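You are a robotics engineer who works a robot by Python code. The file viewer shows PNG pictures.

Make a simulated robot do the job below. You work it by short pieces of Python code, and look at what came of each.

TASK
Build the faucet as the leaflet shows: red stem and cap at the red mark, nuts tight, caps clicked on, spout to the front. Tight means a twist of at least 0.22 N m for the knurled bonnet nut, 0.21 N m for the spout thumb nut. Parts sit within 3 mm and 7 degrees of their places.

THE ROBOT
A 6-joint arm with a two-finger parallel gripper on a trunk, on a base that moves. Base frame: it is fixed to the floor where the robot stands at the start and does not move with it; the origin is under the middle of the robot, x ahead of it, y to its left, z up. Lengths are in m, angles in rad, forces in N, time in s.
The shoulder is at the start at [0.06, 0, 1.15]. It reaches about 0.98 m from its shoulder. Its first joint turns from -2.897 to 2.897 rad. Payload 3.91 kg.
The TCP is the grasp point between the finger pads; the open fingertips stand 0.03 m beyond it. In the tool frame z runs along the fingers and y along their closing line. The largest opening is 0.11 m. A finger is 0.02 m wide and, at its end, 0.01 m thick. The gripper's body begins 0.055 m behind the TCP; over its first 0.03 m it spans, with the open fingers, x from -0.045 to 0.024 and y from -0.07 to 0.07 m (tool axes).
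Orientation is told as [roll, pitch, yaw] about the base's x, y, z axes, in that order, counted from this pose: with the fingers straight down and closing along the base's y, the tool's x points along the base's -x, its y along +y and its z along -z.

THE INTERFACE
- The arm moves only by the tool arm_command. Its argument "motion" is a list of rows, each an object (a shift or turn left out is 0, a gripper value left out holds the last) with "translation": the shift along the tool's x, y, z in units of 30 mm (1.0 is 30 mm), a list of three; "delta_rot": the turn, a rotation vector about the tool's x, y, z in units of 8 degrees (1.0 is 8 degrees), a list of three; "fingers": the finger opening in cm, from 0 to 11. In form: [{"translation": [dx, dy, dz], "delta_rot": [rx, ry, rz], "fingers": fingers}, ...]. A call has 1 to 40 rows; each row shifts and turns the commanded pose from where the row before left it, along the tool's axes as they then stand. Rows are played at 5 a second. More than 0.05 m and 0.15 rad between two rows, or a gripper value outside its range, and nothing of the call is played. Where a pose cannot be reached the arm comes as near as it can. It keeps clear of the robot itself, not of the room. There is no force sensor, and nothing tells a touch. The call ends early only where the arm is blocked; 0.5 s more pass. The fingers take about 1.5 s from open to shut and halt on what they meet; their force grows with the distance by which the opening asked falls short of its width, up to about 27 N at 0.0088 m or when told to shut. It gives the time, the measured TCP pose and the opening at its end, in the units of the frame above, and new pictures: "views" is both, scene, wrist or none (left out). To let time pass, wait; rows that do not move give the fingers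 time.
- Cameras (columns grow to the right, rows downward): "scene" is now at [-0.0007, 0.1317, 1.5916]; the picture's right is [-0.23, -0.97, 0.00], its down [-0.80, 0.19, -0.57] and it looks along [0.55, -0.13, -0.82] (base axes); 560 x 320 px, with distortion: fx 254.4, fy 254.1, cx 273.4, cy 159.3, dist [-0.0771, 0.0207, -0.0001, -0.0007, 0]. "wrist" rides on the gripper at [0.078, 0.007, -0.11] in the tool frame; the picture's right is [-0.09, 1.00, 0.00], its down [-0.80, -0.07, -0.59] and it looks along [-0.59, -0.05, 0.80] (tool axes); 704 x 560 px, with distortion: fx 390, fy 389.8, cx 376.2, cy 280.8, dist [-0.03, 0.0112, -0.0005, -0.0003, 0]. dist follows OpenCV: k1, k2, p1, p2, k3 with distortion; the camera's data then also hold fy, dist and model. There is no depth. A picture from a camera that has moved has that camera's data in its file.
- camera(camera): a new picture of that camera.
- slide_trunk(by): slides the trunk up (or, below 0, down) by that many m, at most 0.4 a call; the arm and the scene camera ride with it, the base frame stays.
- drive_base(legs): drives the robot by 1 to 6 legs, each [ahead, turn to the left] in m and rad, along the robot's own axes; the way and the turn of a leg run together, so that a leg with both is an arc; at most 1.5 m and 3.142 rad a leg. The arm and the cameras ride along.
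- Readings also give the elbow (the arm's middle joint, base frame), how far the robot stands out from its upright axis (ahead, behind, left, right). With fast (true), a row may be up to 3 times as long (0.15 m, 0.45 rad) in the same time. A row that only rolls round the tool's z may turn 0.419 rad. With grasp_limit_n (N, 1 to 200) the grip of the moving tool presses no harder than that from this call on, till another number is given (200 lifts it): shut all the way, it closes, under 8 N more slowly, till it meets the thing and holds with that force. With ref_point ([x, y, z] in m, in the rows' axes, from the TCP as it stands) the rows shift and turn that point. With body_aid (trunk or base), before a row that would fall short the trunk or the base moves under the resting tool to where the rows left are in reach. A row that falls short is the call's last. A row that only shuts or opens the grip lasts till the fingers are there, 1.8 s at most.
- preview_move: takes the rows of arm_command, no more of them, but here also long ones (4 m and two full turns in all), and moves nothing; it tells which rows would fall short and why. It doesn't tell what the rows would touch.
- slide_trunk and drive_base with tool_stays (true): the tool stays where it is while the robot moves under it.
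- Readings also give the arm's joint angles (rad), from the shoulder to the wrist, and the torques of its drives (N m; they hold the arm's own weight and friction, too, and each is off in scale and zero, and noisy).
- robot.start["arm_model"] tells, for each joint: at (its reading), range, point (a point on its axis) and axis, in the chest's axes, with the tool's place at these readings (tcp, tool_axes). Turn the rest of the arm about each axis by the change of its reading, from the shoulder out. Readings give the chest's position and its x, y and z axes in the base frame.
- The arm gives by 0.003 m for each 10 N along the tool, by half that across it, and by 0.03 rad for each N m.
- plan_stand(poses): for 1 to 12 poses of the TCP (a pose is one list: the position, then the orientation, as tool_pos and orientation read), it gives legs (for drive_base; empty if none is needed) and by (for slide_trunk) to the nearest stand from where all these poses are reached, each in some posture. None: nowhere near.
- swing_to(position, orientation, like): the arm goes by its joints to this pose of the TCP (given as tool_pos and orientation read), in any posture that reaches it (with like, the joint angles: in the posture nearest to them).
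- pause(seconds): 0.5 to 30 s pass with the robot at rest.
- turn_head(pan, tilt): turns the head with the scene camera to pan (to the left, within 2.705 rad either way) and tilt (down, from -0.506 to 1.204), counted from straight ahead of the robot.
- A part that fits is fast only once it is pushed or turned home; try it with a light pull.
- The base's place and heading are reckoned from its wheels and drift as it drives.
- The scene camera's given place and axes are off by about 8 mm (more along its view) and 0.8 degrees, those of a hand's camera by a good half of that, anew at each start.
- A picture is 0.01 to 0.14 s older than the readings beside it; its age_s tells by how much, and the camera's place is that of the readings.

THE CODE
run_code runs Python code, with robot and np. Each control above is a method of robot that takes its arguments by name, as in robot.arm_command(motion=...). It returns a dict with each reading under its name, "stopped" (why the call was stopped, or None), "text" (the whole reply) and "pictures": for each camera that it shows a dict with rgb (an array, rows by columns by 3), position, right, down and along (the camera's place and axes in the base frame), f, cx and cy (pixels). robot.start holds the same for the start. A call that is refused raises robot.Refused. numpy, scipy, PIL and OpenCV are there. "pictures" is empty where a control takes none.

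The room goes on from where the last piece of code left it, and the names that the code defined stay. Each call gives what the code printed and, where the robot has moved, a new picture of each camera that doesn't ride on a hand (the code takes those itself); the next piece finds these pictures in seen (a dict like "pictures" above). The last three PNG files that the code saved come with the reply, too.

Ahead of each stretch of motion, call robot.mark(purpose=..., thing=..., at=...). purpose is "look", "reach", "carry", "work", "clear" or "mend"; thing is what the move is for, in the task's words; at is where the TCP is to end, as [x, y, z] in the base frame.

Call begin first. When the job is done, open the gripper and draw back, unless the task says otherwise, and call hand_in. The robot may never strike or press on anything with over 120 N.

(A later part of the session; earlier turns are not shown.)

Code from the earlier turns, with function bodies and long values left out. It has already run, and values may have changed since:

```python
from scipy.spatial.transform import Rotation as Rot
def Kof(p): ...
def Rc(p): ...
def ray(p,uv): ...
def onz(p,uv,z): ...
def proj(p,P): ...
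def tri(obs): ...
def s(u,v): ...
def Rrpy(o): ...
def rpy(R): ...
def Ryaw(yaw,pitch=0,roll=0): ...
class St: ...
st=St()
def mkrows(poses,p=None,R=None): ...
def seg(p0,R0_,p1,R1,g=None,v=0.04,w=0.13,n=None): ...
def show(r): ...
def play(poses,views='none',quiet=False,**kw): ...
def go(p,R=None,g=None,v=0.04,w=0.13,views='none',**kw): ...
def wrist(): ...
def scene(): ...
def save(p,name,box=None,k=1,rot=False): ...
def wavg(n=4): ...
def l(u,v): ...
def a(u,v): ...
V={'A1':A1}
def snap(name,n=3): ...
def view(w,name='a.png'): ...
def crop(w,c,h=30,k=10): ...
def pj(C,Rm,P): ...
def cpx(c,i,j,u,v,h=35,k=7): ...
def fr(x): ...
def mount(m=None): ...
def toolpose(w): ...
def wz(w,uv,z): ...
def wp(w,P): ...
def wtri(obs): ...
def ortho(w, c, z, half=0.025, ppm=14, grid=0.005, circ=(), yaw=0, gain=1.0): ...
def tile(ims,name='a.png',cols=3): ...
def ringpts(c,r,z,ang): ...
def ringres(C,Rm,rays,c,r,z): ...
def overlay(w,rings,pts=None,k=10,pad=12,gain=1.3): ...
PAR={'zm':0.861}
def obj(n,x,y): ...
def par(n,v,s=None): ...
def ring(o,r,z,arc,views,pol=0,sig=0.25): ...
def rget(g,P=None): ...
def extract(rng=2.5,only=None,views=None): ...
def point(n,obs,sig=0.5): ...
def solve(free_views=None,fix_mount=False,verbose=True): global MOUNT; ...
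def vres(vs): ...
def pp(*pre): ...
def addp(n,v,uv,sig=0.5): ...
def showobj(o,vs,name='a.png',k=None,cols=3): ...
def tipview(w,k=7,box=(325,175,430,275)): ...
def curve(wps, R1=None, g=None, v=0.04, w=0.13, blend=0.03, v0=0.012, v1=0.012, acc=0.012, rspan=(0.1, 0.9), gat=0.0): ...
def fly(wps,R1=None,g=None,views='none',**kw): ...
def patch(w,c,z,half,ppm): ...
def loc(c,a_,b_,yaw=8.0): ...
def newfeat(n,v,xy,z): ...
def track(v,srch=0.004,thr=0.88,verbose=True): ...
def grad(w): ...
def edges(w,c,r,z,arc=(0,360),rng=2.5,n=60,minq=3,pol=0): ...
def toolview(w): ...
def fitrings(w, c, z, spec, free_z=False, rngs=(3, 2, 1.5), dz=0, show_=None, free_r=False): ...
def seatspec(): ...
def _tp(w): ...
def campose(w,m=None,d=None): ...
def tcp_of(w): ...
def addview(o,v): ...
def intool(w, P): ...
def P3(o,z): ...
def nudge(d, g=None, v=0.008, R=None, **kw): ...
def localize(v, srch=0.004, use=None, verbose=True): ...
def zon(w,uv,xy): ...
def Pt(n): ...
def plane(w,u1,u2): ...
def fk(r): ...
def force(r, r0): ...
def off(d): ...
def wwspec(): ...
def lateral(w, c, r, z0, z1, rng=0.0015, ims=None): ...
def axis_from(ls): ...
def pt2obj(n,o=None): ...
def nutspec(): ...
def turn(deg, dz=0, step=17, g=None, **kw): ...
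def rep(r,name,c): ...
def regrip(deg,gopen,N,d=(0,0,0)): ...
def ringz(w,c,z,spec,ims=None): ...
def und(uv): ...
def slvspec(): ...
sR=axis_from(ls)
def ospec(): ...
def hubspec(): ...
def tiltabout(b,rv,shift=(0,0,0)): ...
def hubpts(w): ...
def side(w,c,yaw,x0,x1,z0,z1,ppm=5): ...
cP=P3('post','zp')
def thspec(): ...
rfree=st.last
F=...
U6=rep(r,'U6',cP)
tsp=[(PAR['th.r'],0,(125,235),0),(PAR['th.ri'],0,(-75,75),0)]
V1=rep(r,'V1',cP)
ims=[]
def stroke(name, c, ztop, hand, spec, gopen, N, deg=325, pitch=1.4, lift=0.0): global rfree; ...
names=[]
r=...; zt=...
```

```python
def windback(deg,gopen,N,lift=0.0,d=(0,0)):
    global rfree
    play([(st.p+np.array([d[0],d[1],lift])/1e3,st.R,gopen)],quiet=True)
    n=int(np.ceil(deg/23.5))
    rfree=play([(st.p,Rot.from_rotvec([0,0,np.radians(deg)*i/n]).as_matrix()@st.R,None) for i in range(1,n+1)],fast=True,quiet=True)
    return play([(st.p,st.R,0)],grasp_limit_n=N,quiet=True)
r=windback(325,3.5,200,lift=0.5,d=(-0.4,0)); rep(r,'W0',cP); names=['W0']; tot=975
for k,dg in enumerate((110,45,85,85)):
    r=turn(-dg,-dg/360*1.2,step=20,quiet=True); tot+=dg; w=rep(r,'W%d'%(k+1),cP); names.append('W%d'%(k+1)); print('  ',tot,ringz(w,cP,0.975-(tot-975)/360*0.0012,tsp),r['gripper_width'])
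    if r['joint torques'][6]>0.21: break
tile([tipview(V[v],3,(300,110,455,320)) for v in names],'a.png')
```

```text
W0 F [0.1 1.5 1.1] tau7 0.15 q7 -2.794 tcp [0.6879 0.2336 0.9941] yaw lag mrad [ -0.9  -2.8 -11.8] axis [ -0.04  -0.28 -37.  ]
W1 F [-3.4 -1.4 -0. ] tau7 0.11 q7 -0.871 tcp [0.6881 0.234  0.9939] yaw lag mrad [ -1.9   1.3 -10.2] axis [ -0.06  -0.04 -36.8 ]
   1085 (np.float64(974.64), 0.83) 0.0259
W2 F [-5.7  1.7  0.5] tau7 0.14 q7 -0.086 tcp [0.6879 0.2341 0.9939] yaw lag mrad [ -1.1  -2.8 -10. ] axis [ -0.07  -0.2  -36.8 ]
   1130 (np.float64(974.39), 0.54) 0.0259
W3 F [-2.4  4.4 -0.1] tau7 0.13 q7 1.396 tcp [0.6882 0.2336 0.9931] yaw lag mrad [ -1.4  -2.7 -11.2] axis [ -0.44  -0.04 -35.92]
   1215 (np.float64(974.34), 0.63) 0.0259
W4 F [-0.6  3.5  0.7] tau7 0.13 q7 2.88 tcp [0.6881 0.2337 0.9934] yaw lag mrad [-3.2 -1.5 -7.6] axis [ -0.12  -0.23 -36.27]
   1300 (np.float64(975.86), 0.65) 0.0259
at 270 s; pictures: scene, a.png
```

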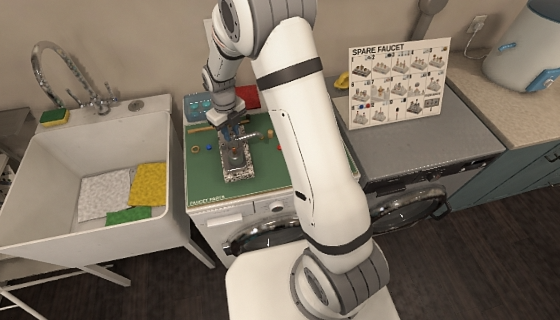

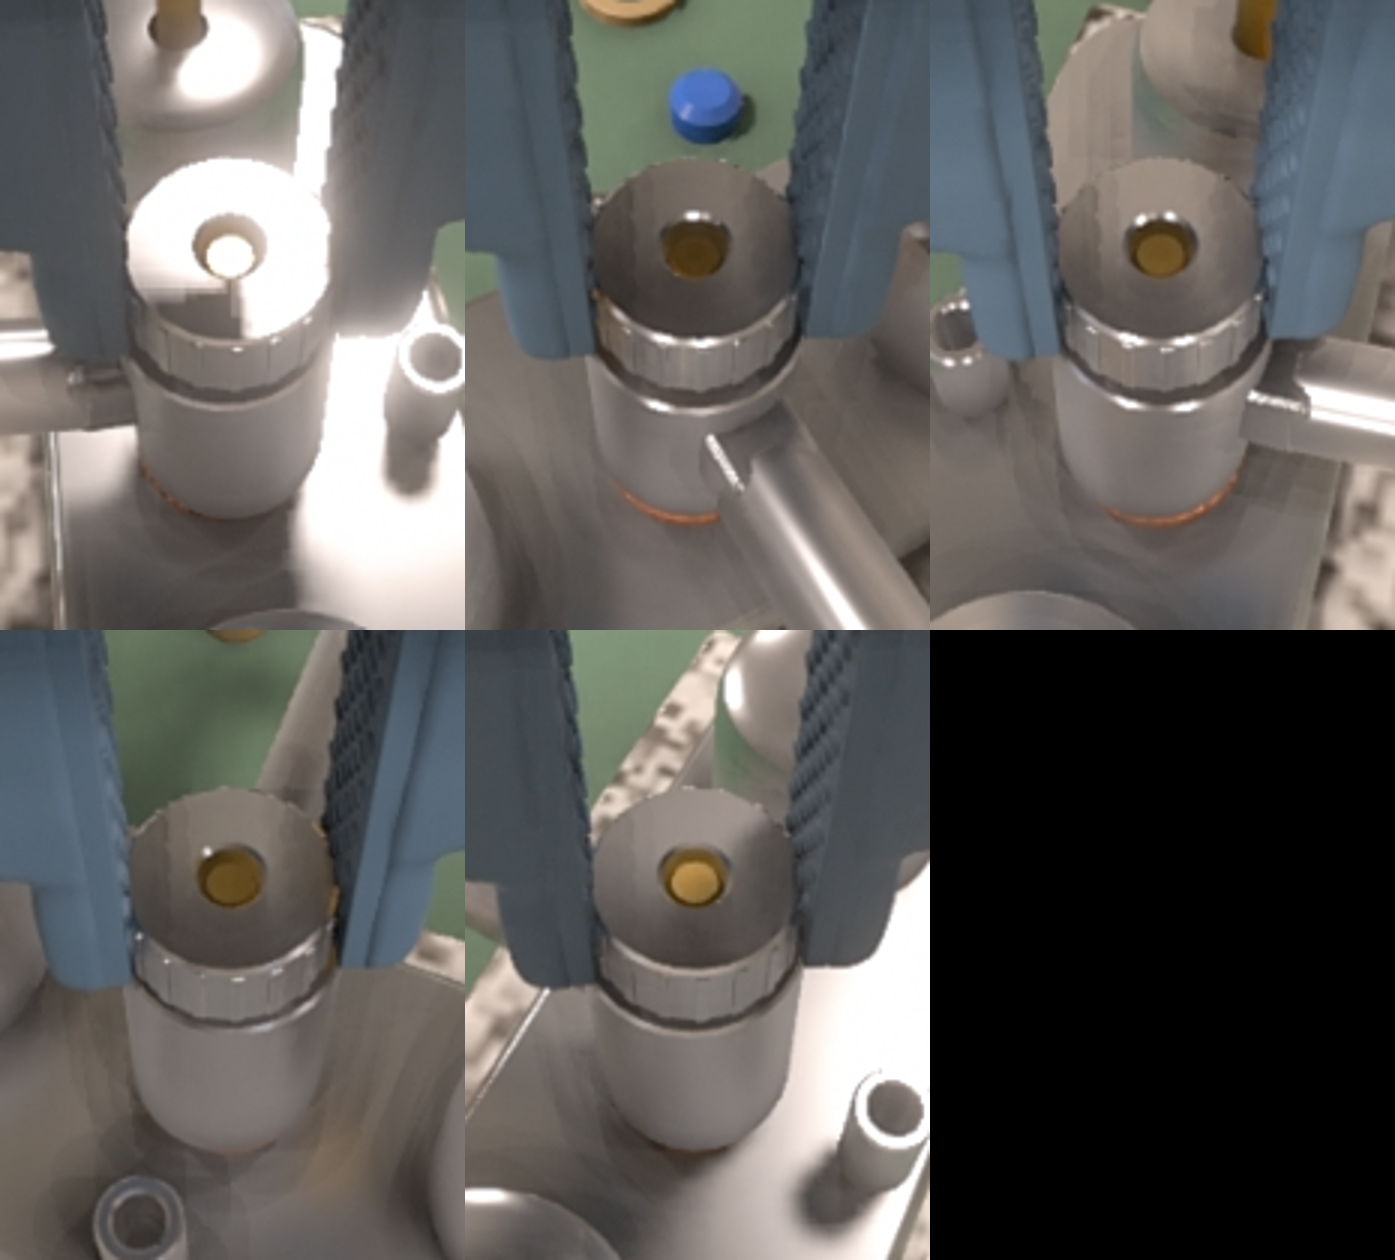

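```python
r=windback(325,3.5,200,lift=0.5,d=(0.3,0)); rep(r,'X0',cP); names=['X0']; used=0; k=0
for dg in (70,60,30,30,45,45,45):
    if r['joint torques'][6]>0.21: break
    k+=1; r=turn(-dg,-dg/360*1.2,step=20,quiet=True); used+=dg; w=rep(r,'X%d'%k,cP); names.append('X%d'%k); print('  ',tot+used,r['gripper_width'])
tile([tipview(V[v],3,(315,130,440,300)) for v in names],'a.png',cols=4)
```

```text
X0 F [ 0.1  2.7 -1.6] tau7 0.09 q7 -2.791 tcp [0.6876 0.2336 0.9934] yaw lag mrad [ -3.5  -2.8 -11.1] axis [ -0.36  -0.3  -36.23]
X1 F [ 0.1 -2.5 -1.4] tau7 0.11 q7 -1.562 tcp [0.6877 0.2341 0.9932] yaw lag mrad [ -4.5  -1.6 -10.5] axis [ -0.23  -0.17 -36.1 ]
   1370 0.0258
X2 F [-3.3 -1.6 -0.6] tau7 0.15 q7 -0.52 tcp [0.6882 0.2344 0.9928] yaw lag mrad [-4.3 -1.7 -9. ] axis [ -0.45  -0.11 -35.63]
   1430 0.0258
X3 F [-4.2  0.1 -0.5] tau7 0.48 q7 -0.009 tcp [0.6876 0.2338 0.9928] yaw lag mrad [-2.8 -4.   1.8] axis [  0.36  -0.03 -35.63]
   1460 0.0261
at 278 s; pictures: scene, a.png
```

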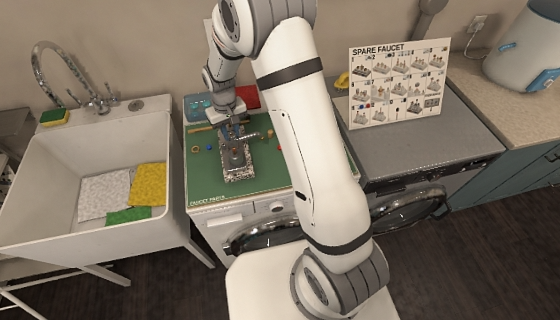

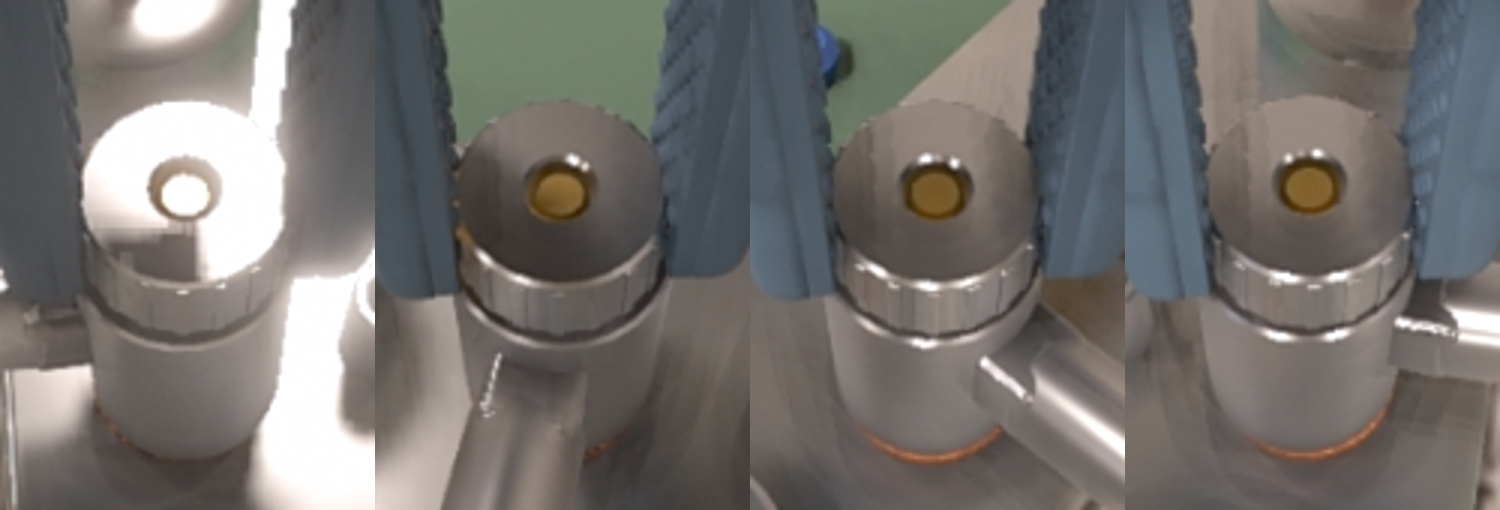

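```python
addp('cross2','N1',a(1310,162),0.8); solve(); pp('cross')
c1=Pt('cross1'); c2=Pt('cross2')
tile([ortho(V[v],c1,0.878,0.04,6.5,grid=0.005) for v in ('B1','B2','A1')]+[ortho(V[v],c2,0.878,0.04,6.5,grid=0.005) for v in ('N1','E1','D6')],'a.png')
tile([ortho(V['X1'],loc(cP,0.035,0,-81.2),0.95,0.055,6,grid=0.01,yaw=-81.2),ortho(V['X3'],loc(cP,0.055,0,-81.2),0.95,0.055,6,grid=0.01,yaw=-81.2)],'b.png')
save(V['N1'],'c.png',box=(0,170,150,310),k=8,rot=True)
```

```text
chi2 2893.3 n 7172 mount [-0.8275  1.0818 -1.2924 -2.6355 -9.8737 -6.4648] +- [0.1  0.08 0.26 0.41 0.44 0.49] F [0.8406 9.1845]
cross1.X 622.33±0.20, cross1.Y -67.07±0.23, cross1.Z 890.14±0.53, cross2.X 864.64±0.46, cross2.Y -34.48±0.36, cross2.Z 890.38±0.55
at 278 s; pictures: a.png, b.png, c.png
```

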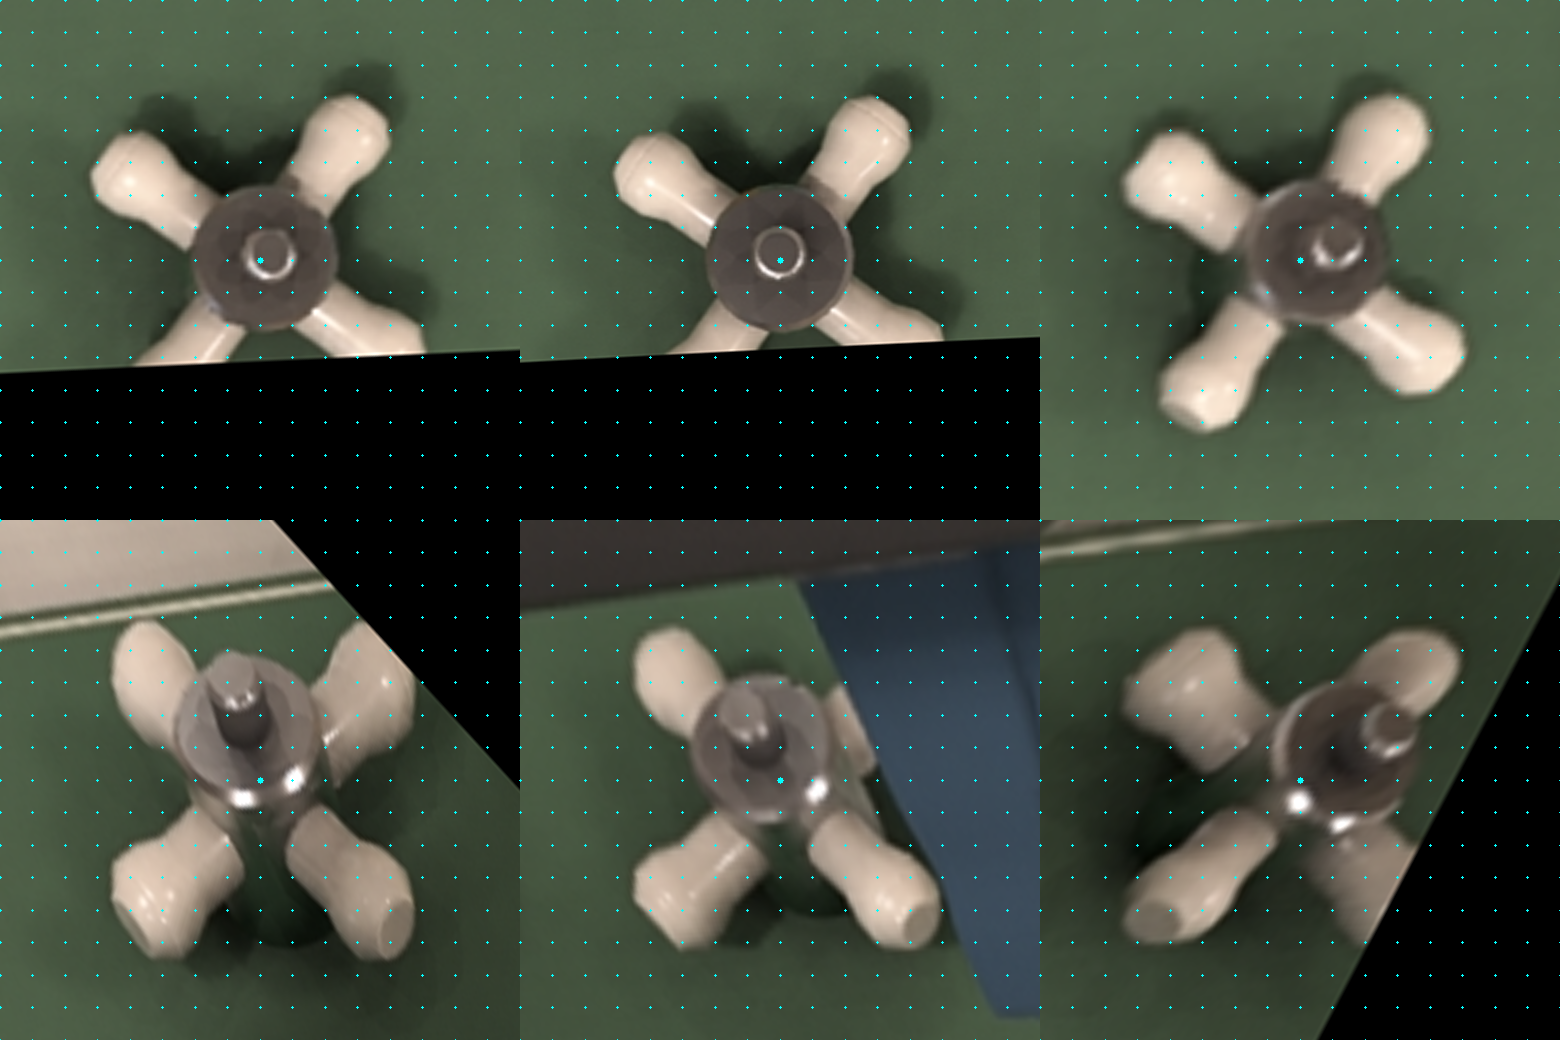

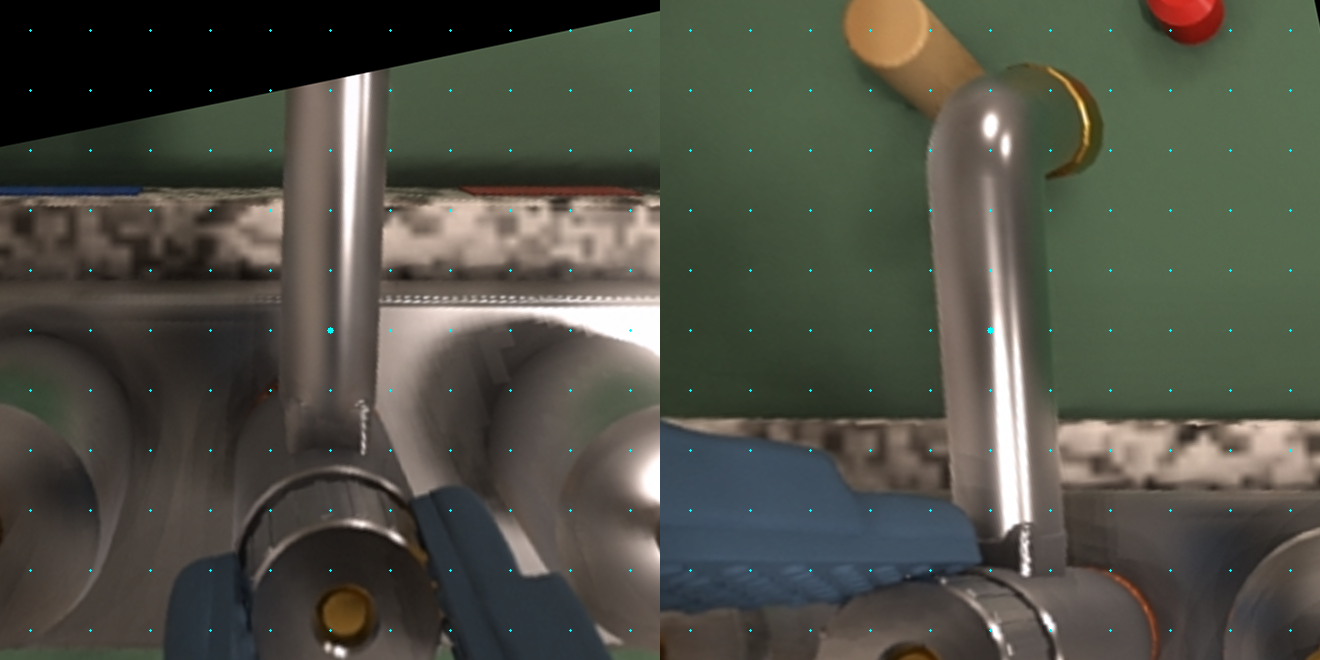

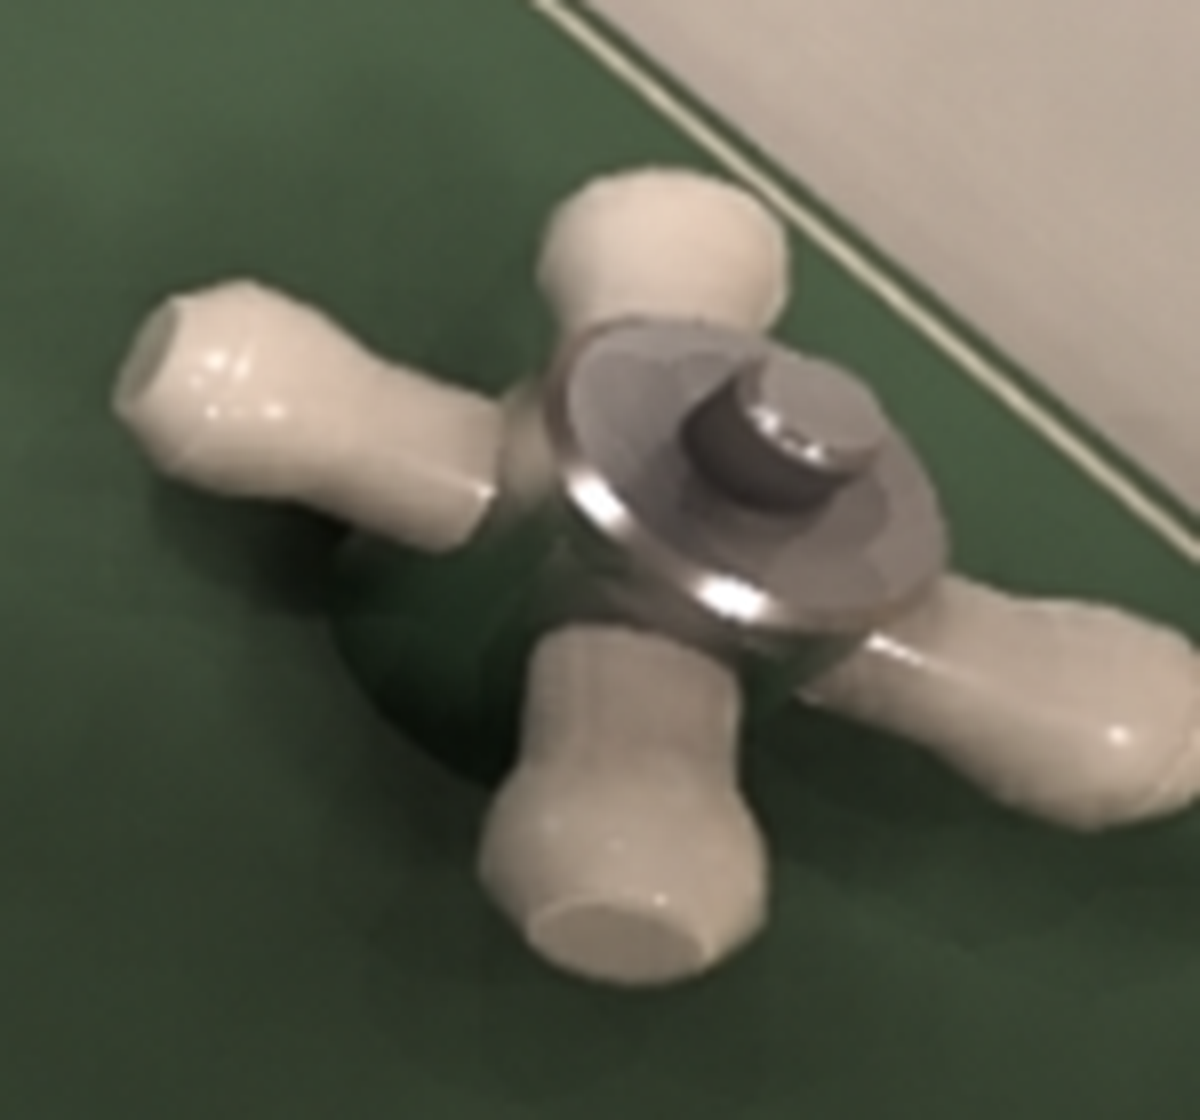

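```python
robot.mark(purpose='clear',thing='spout thumb nut',at=[0.688,0.234,1.03])
r=play([(st.p,st.R,3.8)],grasp_limit_n=20)
X4=snap('X4',2); localize('X4'); print('nut top',ringz(X4,cP,0.9732,tsp))
c=Pt('cross1'); RC=Ryaw(10.5)
robot.mark(purpose='reach',thing='cross handle',at=[c[0],c[1],0.900])
r=fly([[st.p[0],st.p[1],1.05],[c[0]+0.0012,c[1]-0.0003,1.02],[c[0]+0.0012,c[1]-0.0003,0.932]],RC,g=4.8,gat=0.2,blend=0.028,v1=0.008,rspan=(0.2,0.7))
Y1=snap('Y1'); view(Y1,'a.png'); localize('Y1')
tile([overlay(Y1,[(c,0.0036,0.890),(c,0.0107,0.884),(c,0.0107,0.862)],k=8,pad=10),ortho(Y1,c,0.878,0.04,8,grid=0.005,yaw=55.3)],'b.png')
```

```text
t 278.7 pos [0.686, 0.2343, 0.9921] rpy [-0.23 -0.06 25.32] w 0.0378 stop None err mm [-2.4  1.  -2.8]
X4 patches 5 rms 0.34 | X4 fit-cam [1.7 0.1 0.4] [-0.9 -0.6  0.2] fit-read [ 0.6 -0.4  0.3] fit-cmd [-1.7  0.6 -2.5] [ -2.6  -3.3 -10.4]
nut top (np.float64(973.25), 0.56)
t 281.8 pos [0.6203, -0.0662, 0.9296] rpy [-0.34  0.   10.26] w 0.0479 stop None err mm [-3.2  1.2 -2.4]
Y1 patches 0 rms None | Y1 fit-cam [ 0.2  0.1 -0.2] [-0.8  0.3  0.6] fit-read [-0.2 -0.1  0.2] fit-cmd [-3.4  1.1 -2.2] [-5.1 -1.4 -4.9]
at 282 s; pictures: scene, a.png, b.png
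```

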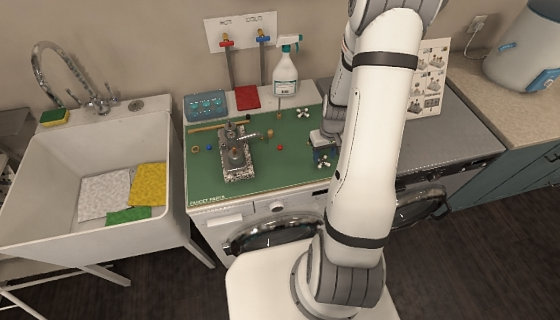

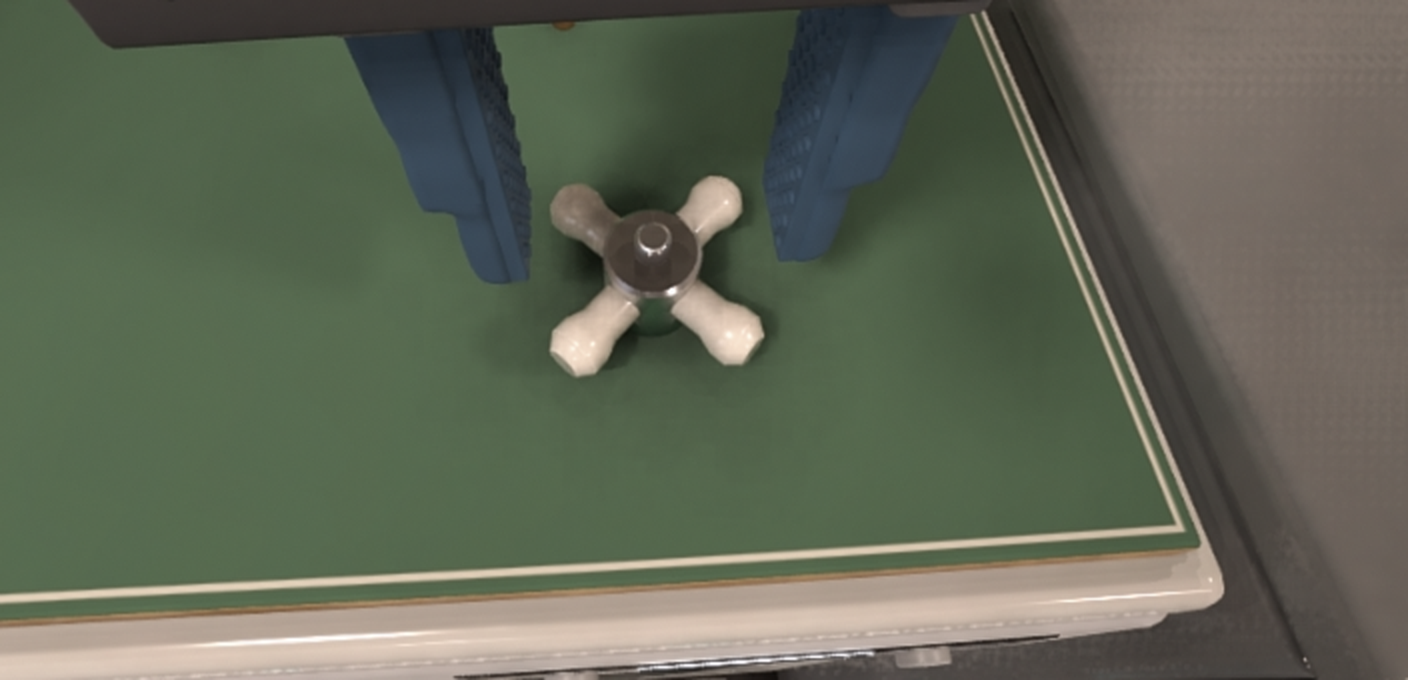

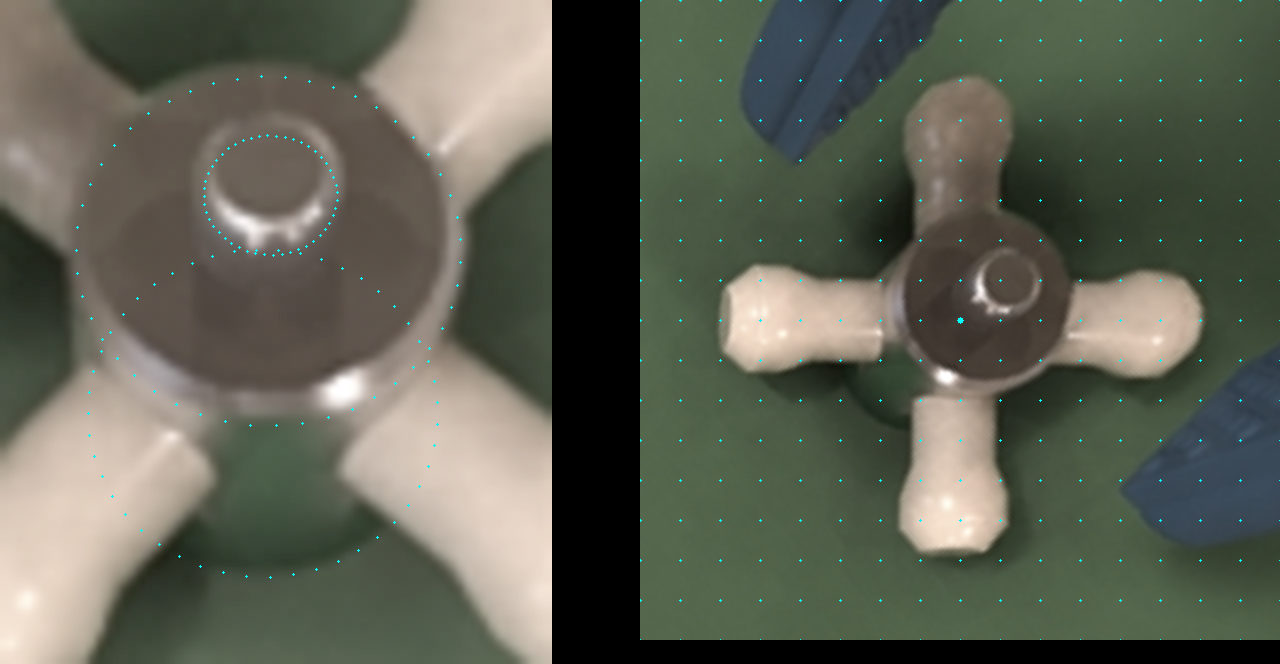

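```python
d=intool(Y1,[c[0],c[1],0.878]); print(d); RC=Ryaw(9.9); r0=st.last
r=fly([st.p+off([d[0]+0.3,d[1],0])+np.array([0,0,-0.008]),st.p+off([d[0]+0.3,d[1],0])+np.array([0,0,(d[2]+22)/1e3])],RC,v=0.012,v0=0.01,v1=0.006,blend=0.004,rspan=(0,0.3)); print(force(r,r0))
Y2=snap('Y2',2)
r=play([(st.p,st.R,0)],grasp_limit_n=22)
Y3=snap('Y3',2)
bx2=(300,150,455,320)
tile([tipview(Y2,4,bx2),tipview(Y3,4,bx2),ortho(toolview(Y2),(0,0),-0.022,0.035,8),ortho(toolview(Y3),(0,0),-0.022,0.035,8)],'a.png',cols=2)
```

```text
[  1.99  -0.92 -51.82]
t 282.7 pos [0.6217, -0.0659, 0.9003] rpy [-0.23 -0.17  9.4 ] w 0.0479 stop None err mm [-4.2  2.  -1.9]
(array([-0.5,  0.2,  0.9]), array([ 0.03, -0.4 ,  0.  ,  0.56,  0.06,  0.  , -0.02]))
t 287.9 pos [0.6214, -0.0657, 0.9] rpy [-0.23 -0.17  9.4 ] w 0.033 stop None err mm [-4.5  2.2 -2.2]
at 289 s; pictures: scene, a.png
```

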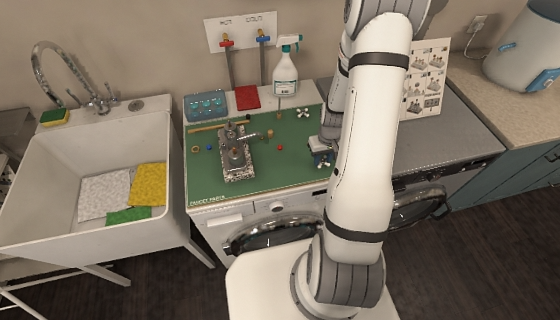

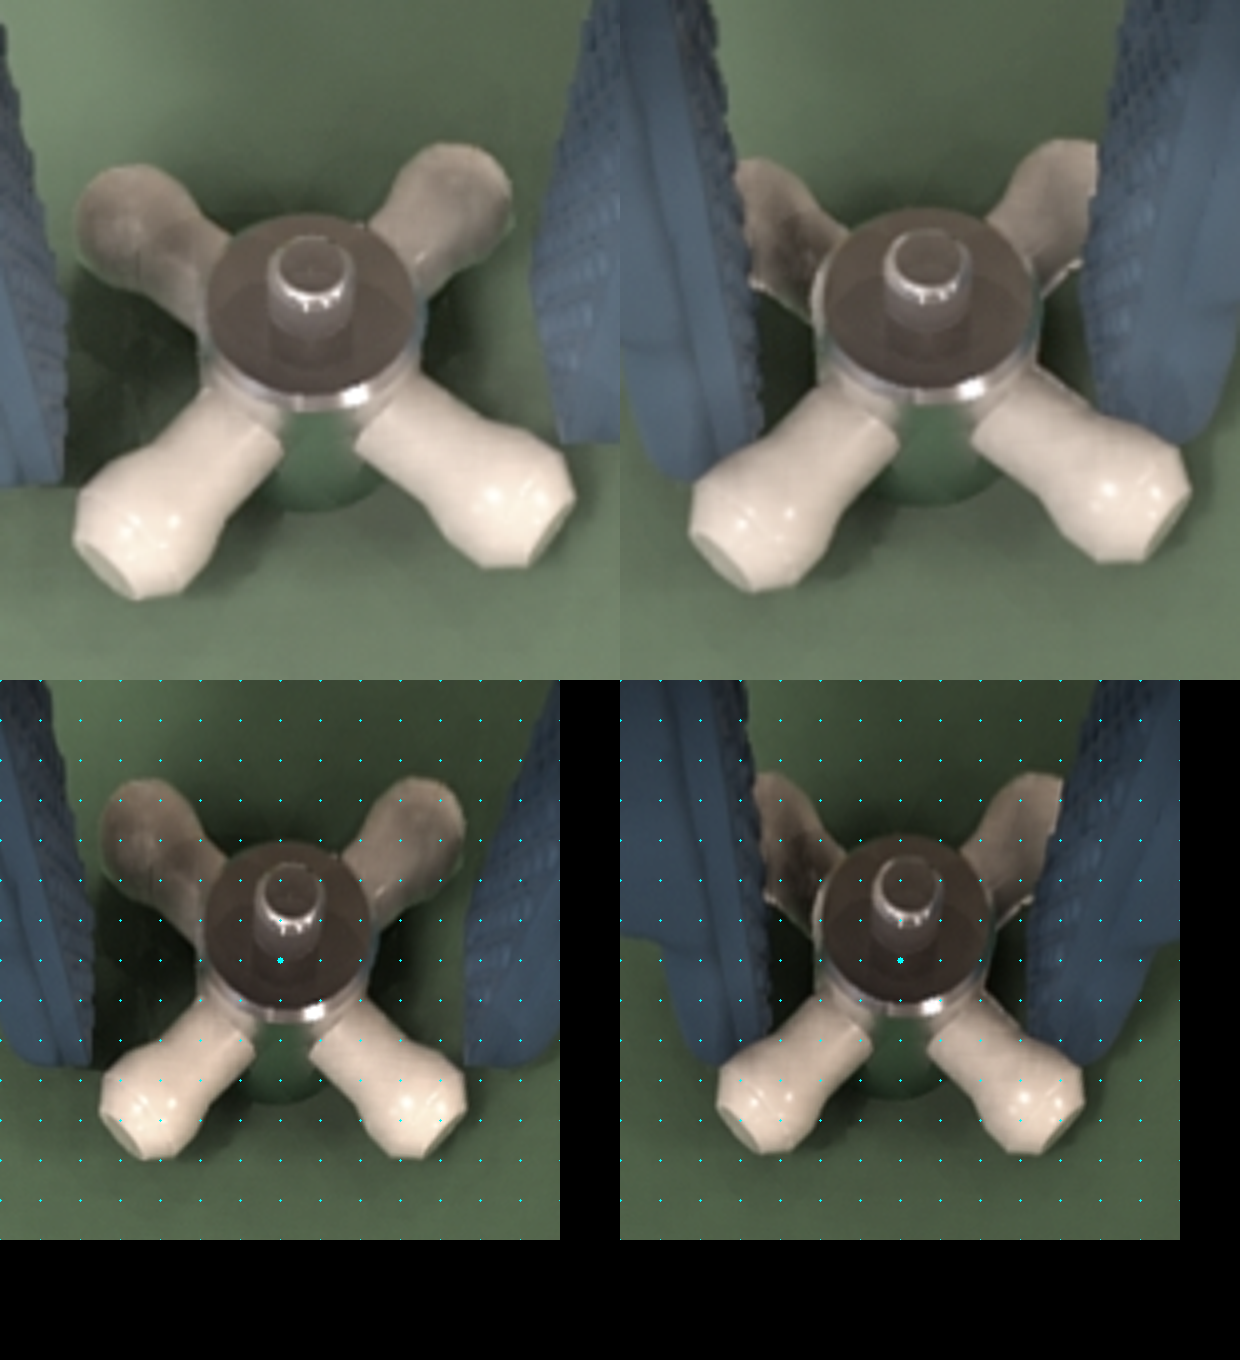

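```python
RP=Ryaw(54.1)
robot.mark(purpose='carry',thing='cross handle onto the red stem',at=[0.6293,0.2248,1.0])
r=fly([[st.p[0],st.p[1],0.98],[0.628,0.12,1.05],[0.6305,0.2238,1.052],[0.6305,0.2238,1.027]],RP,blend=0.04,v0=0.008,v1=0.006,rspan=(0.15,0.85))
Y4=snap('Y4'); view(Y4,'a.png'); localize('Y4')
cR=P3('vR','zv'); cB=P3('vB','zv')
ls=[lateral(V[v],cR,0.004,0.962,0.972) for v in ('R5','R6')]+[lateral(V[v],cR,0.004,0.955,0.968) for v in ('T4','U4')]; print([np.round(l_[2:],5) for l_ in ls]); print(axis_from(ls),sR)
print('stem',intool(Y4,[*sR,0.977]))
ims=[]; print(fitrings(toolview(Y4),(0,0),-0.0155,[(0.0108,0,(110,250),0)],show_=ims),fitrings(toolview(Y4),(0,0),-0.038,[(0.0108,0,(-35,35),0)],show_=ims))
tile([tipview(Y4,4,(300,110,455,300)),ortho(toolview(Y4),(0,0),-0.022,0.035,8)]+ims,'b.png',cols=2)
```

```text
t 292.1 pos [0.6299, 0.225, 1.0227] rpy [-0.23  0.11 53.51] w 0.033 stop None err mm [-0.6  1.2 -4.3]
Y4 patches 19 rms 0.53 | Y4 fit-cam [ 0.7 -0.7  1.2] [-0.2 -0.2  0.1] fit-read [-0.8 -0.1  0.8] fit-cmd [-1.4  1.1 -3.5] [ -4.8  -2.8 -10.6]
[array([0.0039, 0.    ]), array([0.0039, 0.0001]), array([ 0.0039, -0.0003]), array([0.0039, 0.0001])]
[0.629  0.2247] [0.6294 0.2248]
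stem [  0.18  -0.04 -46.48]
(array([ 0.0004, -0.0002, -0.0155]), 0.74, 26) (array([ 0.0001, -0.0001, -0.038 ]), 0.1, 13)
at 293 s; pictures: scene, a.png, b.png
```

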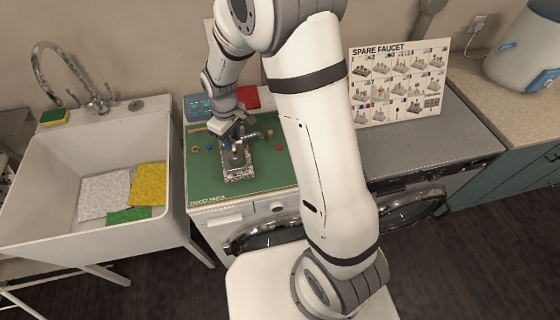

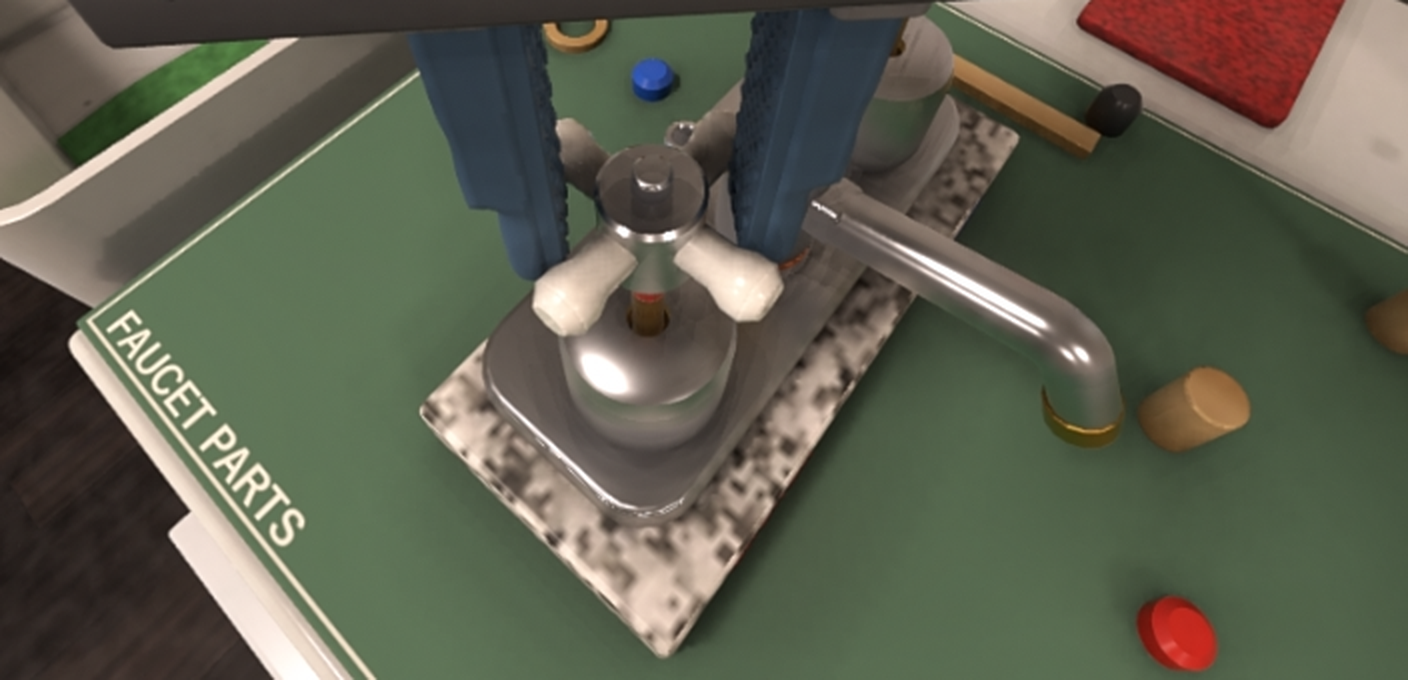

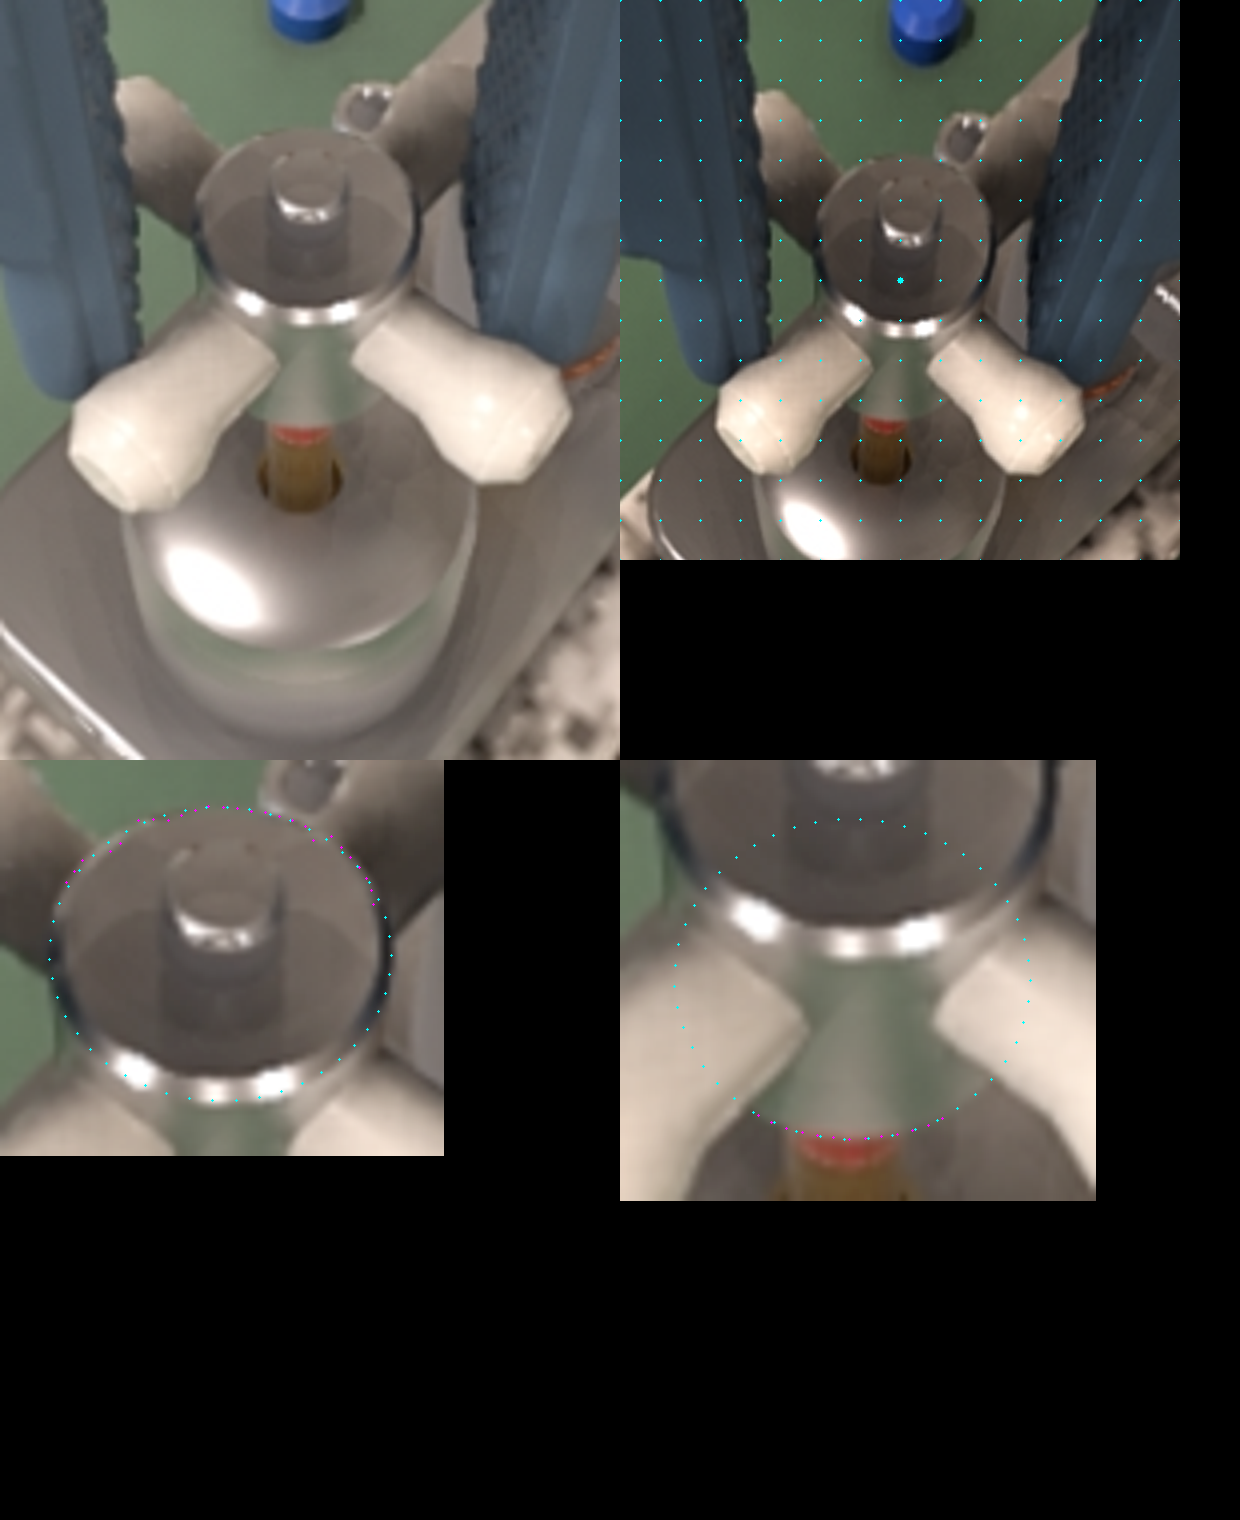

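```python
rfree=st.last; cS=np.array([0.6292,0.2247,0.977])
r=go(st.p+off([0,0.1,0])+np.array([0,0,-0.013]),v=0.004); Y5=rep(r,'Y5',cS); names=['Y5']
for k in range(4):
    if force(r,rfree)[0][2]<-7: break
    r=go(st.p+np.array([0,0,-0.004]),v=0.004); rep(r,'Y%d'%(6+k),cS); names.append('Y%d'%(6+k))
tile([tipview(V[v],3,(300,130,455,300)) for v in names],'a.png')
```

```text
t 296.3 pos [0.6291, 0.2255, 1.0101] rpy [-0.23  0.17 53.51] w 0.033 stop None err mm [-1.3  1.6 -3.9]
Y5 F [0.4 0.5 0.9] tau7 0.06 q7 -0.445 tcp [0.629  0.2247 1.0109] yaw lag mrad [ -4.4  -2.3 -10.6] axis [  0.15  -0.01 -33.94]
t 298.0 pos [0.6295, 0.2246, 1.0069] rpy [-0.23  0.17 53.51] w 0.0331 stop None err mm [-0.9  0.7 -3.1]
Y6 F [ 0.8  0.6 -1.3] tau7 0.07 q7 -0.445 tcp [0.6291 0.2247 1.0068] yaw lag mrad [ -4.8  -1.8 -10.6] axis [  0.14   0.01 -29.78]
t 299.6 pos [0.6292, 0.2258, 1.0041] rpy [-0.23  0.17 53.51] w 0.0331 stop None err mm [-1.2  1.9 -1.9]
Y7 F [ 0.8  0.5 -1. ] tau7 0.09 q7 -0.445 tcp [0.629  0.2248 1.0029] yaw lag mrad [ -5.4  -2.3 -10.4] axis [  0.16  -0.11 -25.89]
t 301.1 pos [0.6296, 0.2245, 0.9992] rpy [-0.23  0.17 53.51] w 0.0331 stop None err mm [-0.8  0.6 -2.8]
Y8 F [ 1.1  0.8 -1.1] tau7 0.09 q7 -0.445 tcp [0.6291 0.2247 0.9992] yaw lag mrad [ -5.1  -1.7 -10.6] axis [  0.12  -0.01 -22.15]
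t 302.6 pos [0.629, 0.2257, 0.9984] rpy [-0.46  0.   53.51] w 0.0331 stop None err mm [-1.4  1.8  0.4]
Y9 F [ 1.6  0.9 -8.6] tau7 0.1 q7 -0.445 tcp [0.6289 0.2247 0.9977] yaw lag mrad [ -4.   -5.1 -10.5] axis [  0.17  -0.13 -20.72]
at 303 s; pictures: scene, a.png
```

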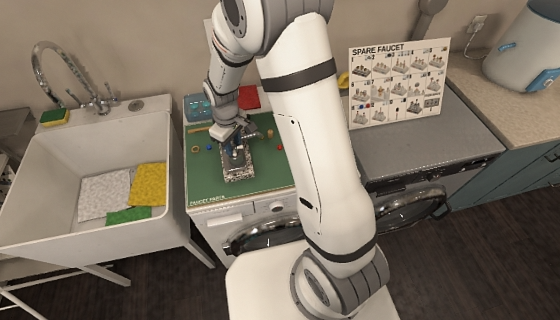

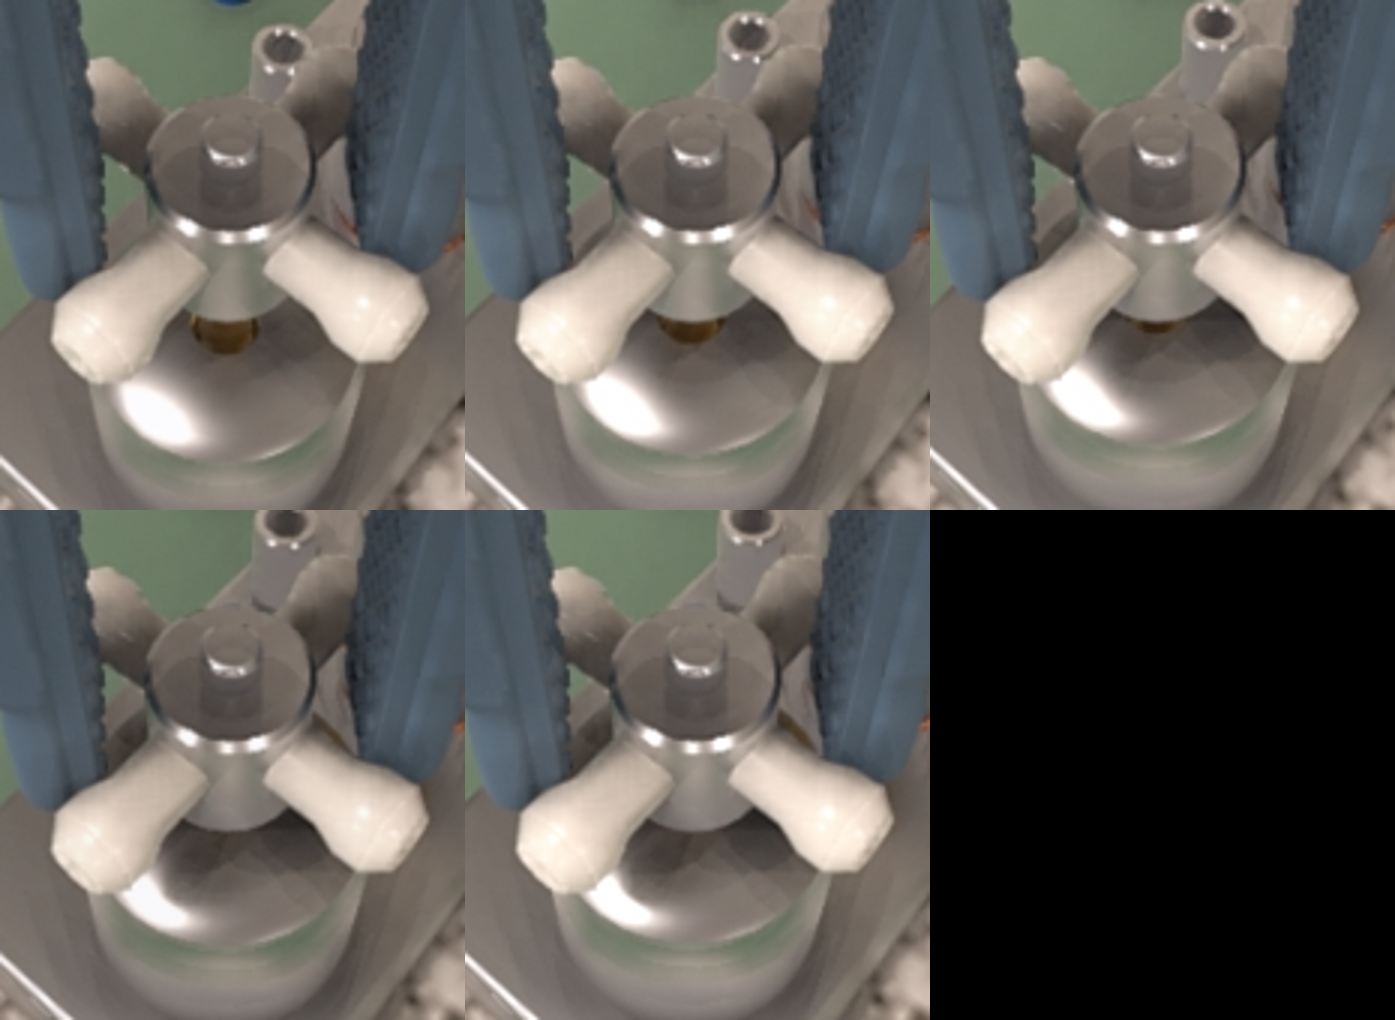

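```python
robot.mark(purpose='work',thing='cross handle on the red stem',at=[0.6292,0.2247,0.997])
r=go(st.p+np.array([0,0,-0.006]),v=0.003); YA=rep(r,'YA',cS); print(fitrings(toolview(YA),(0,0),-0.0155,[(0.0108,0,(110,250),0)]))
r=go(st.p+np.array([0,0,0.0115]),v=0.004); YB=rep(r,'YB',cS)
tile([tipview(V[v],3,(300,130,455,300)) for v in ('Y9','YA','YB')],'a.png')
```

```text
t 304.3 pos [0.629, 0.2257, 0.9984] rpy [-0.52 -0.11 53.51] w 0.0331 stop None err mm [-1.4  1.8  6.4]
YA F [  2.8   1.8 -21.6] tau7 0.09 q7 -0.445 tcp [0.6289 0.2247 0.9976] yaw lag mrad [ -3.1  -7.3 -10.6] axis [  0.15  -0.14 -20.62]
(array([ 0.0006, -0.0001, -0.0155]), 0.71, 24)
t 306.4 pos [0.6284, 0.226, 1.0007] rpy [-0.29  0.17 53.51] w 0.0331 stop None err mm [-2.   2.1 -2.8]
YB F [ 0.4  0.3 -0.5] tau7 0.09 q7 -0.445 tcp [0.629  0.2249 1.0007] yaw lag mrad [ -6.7  -2.6 -10.6] axis [  0.08  -0.17 -23.65]
at 307 s; pictures: scene, a.png
```

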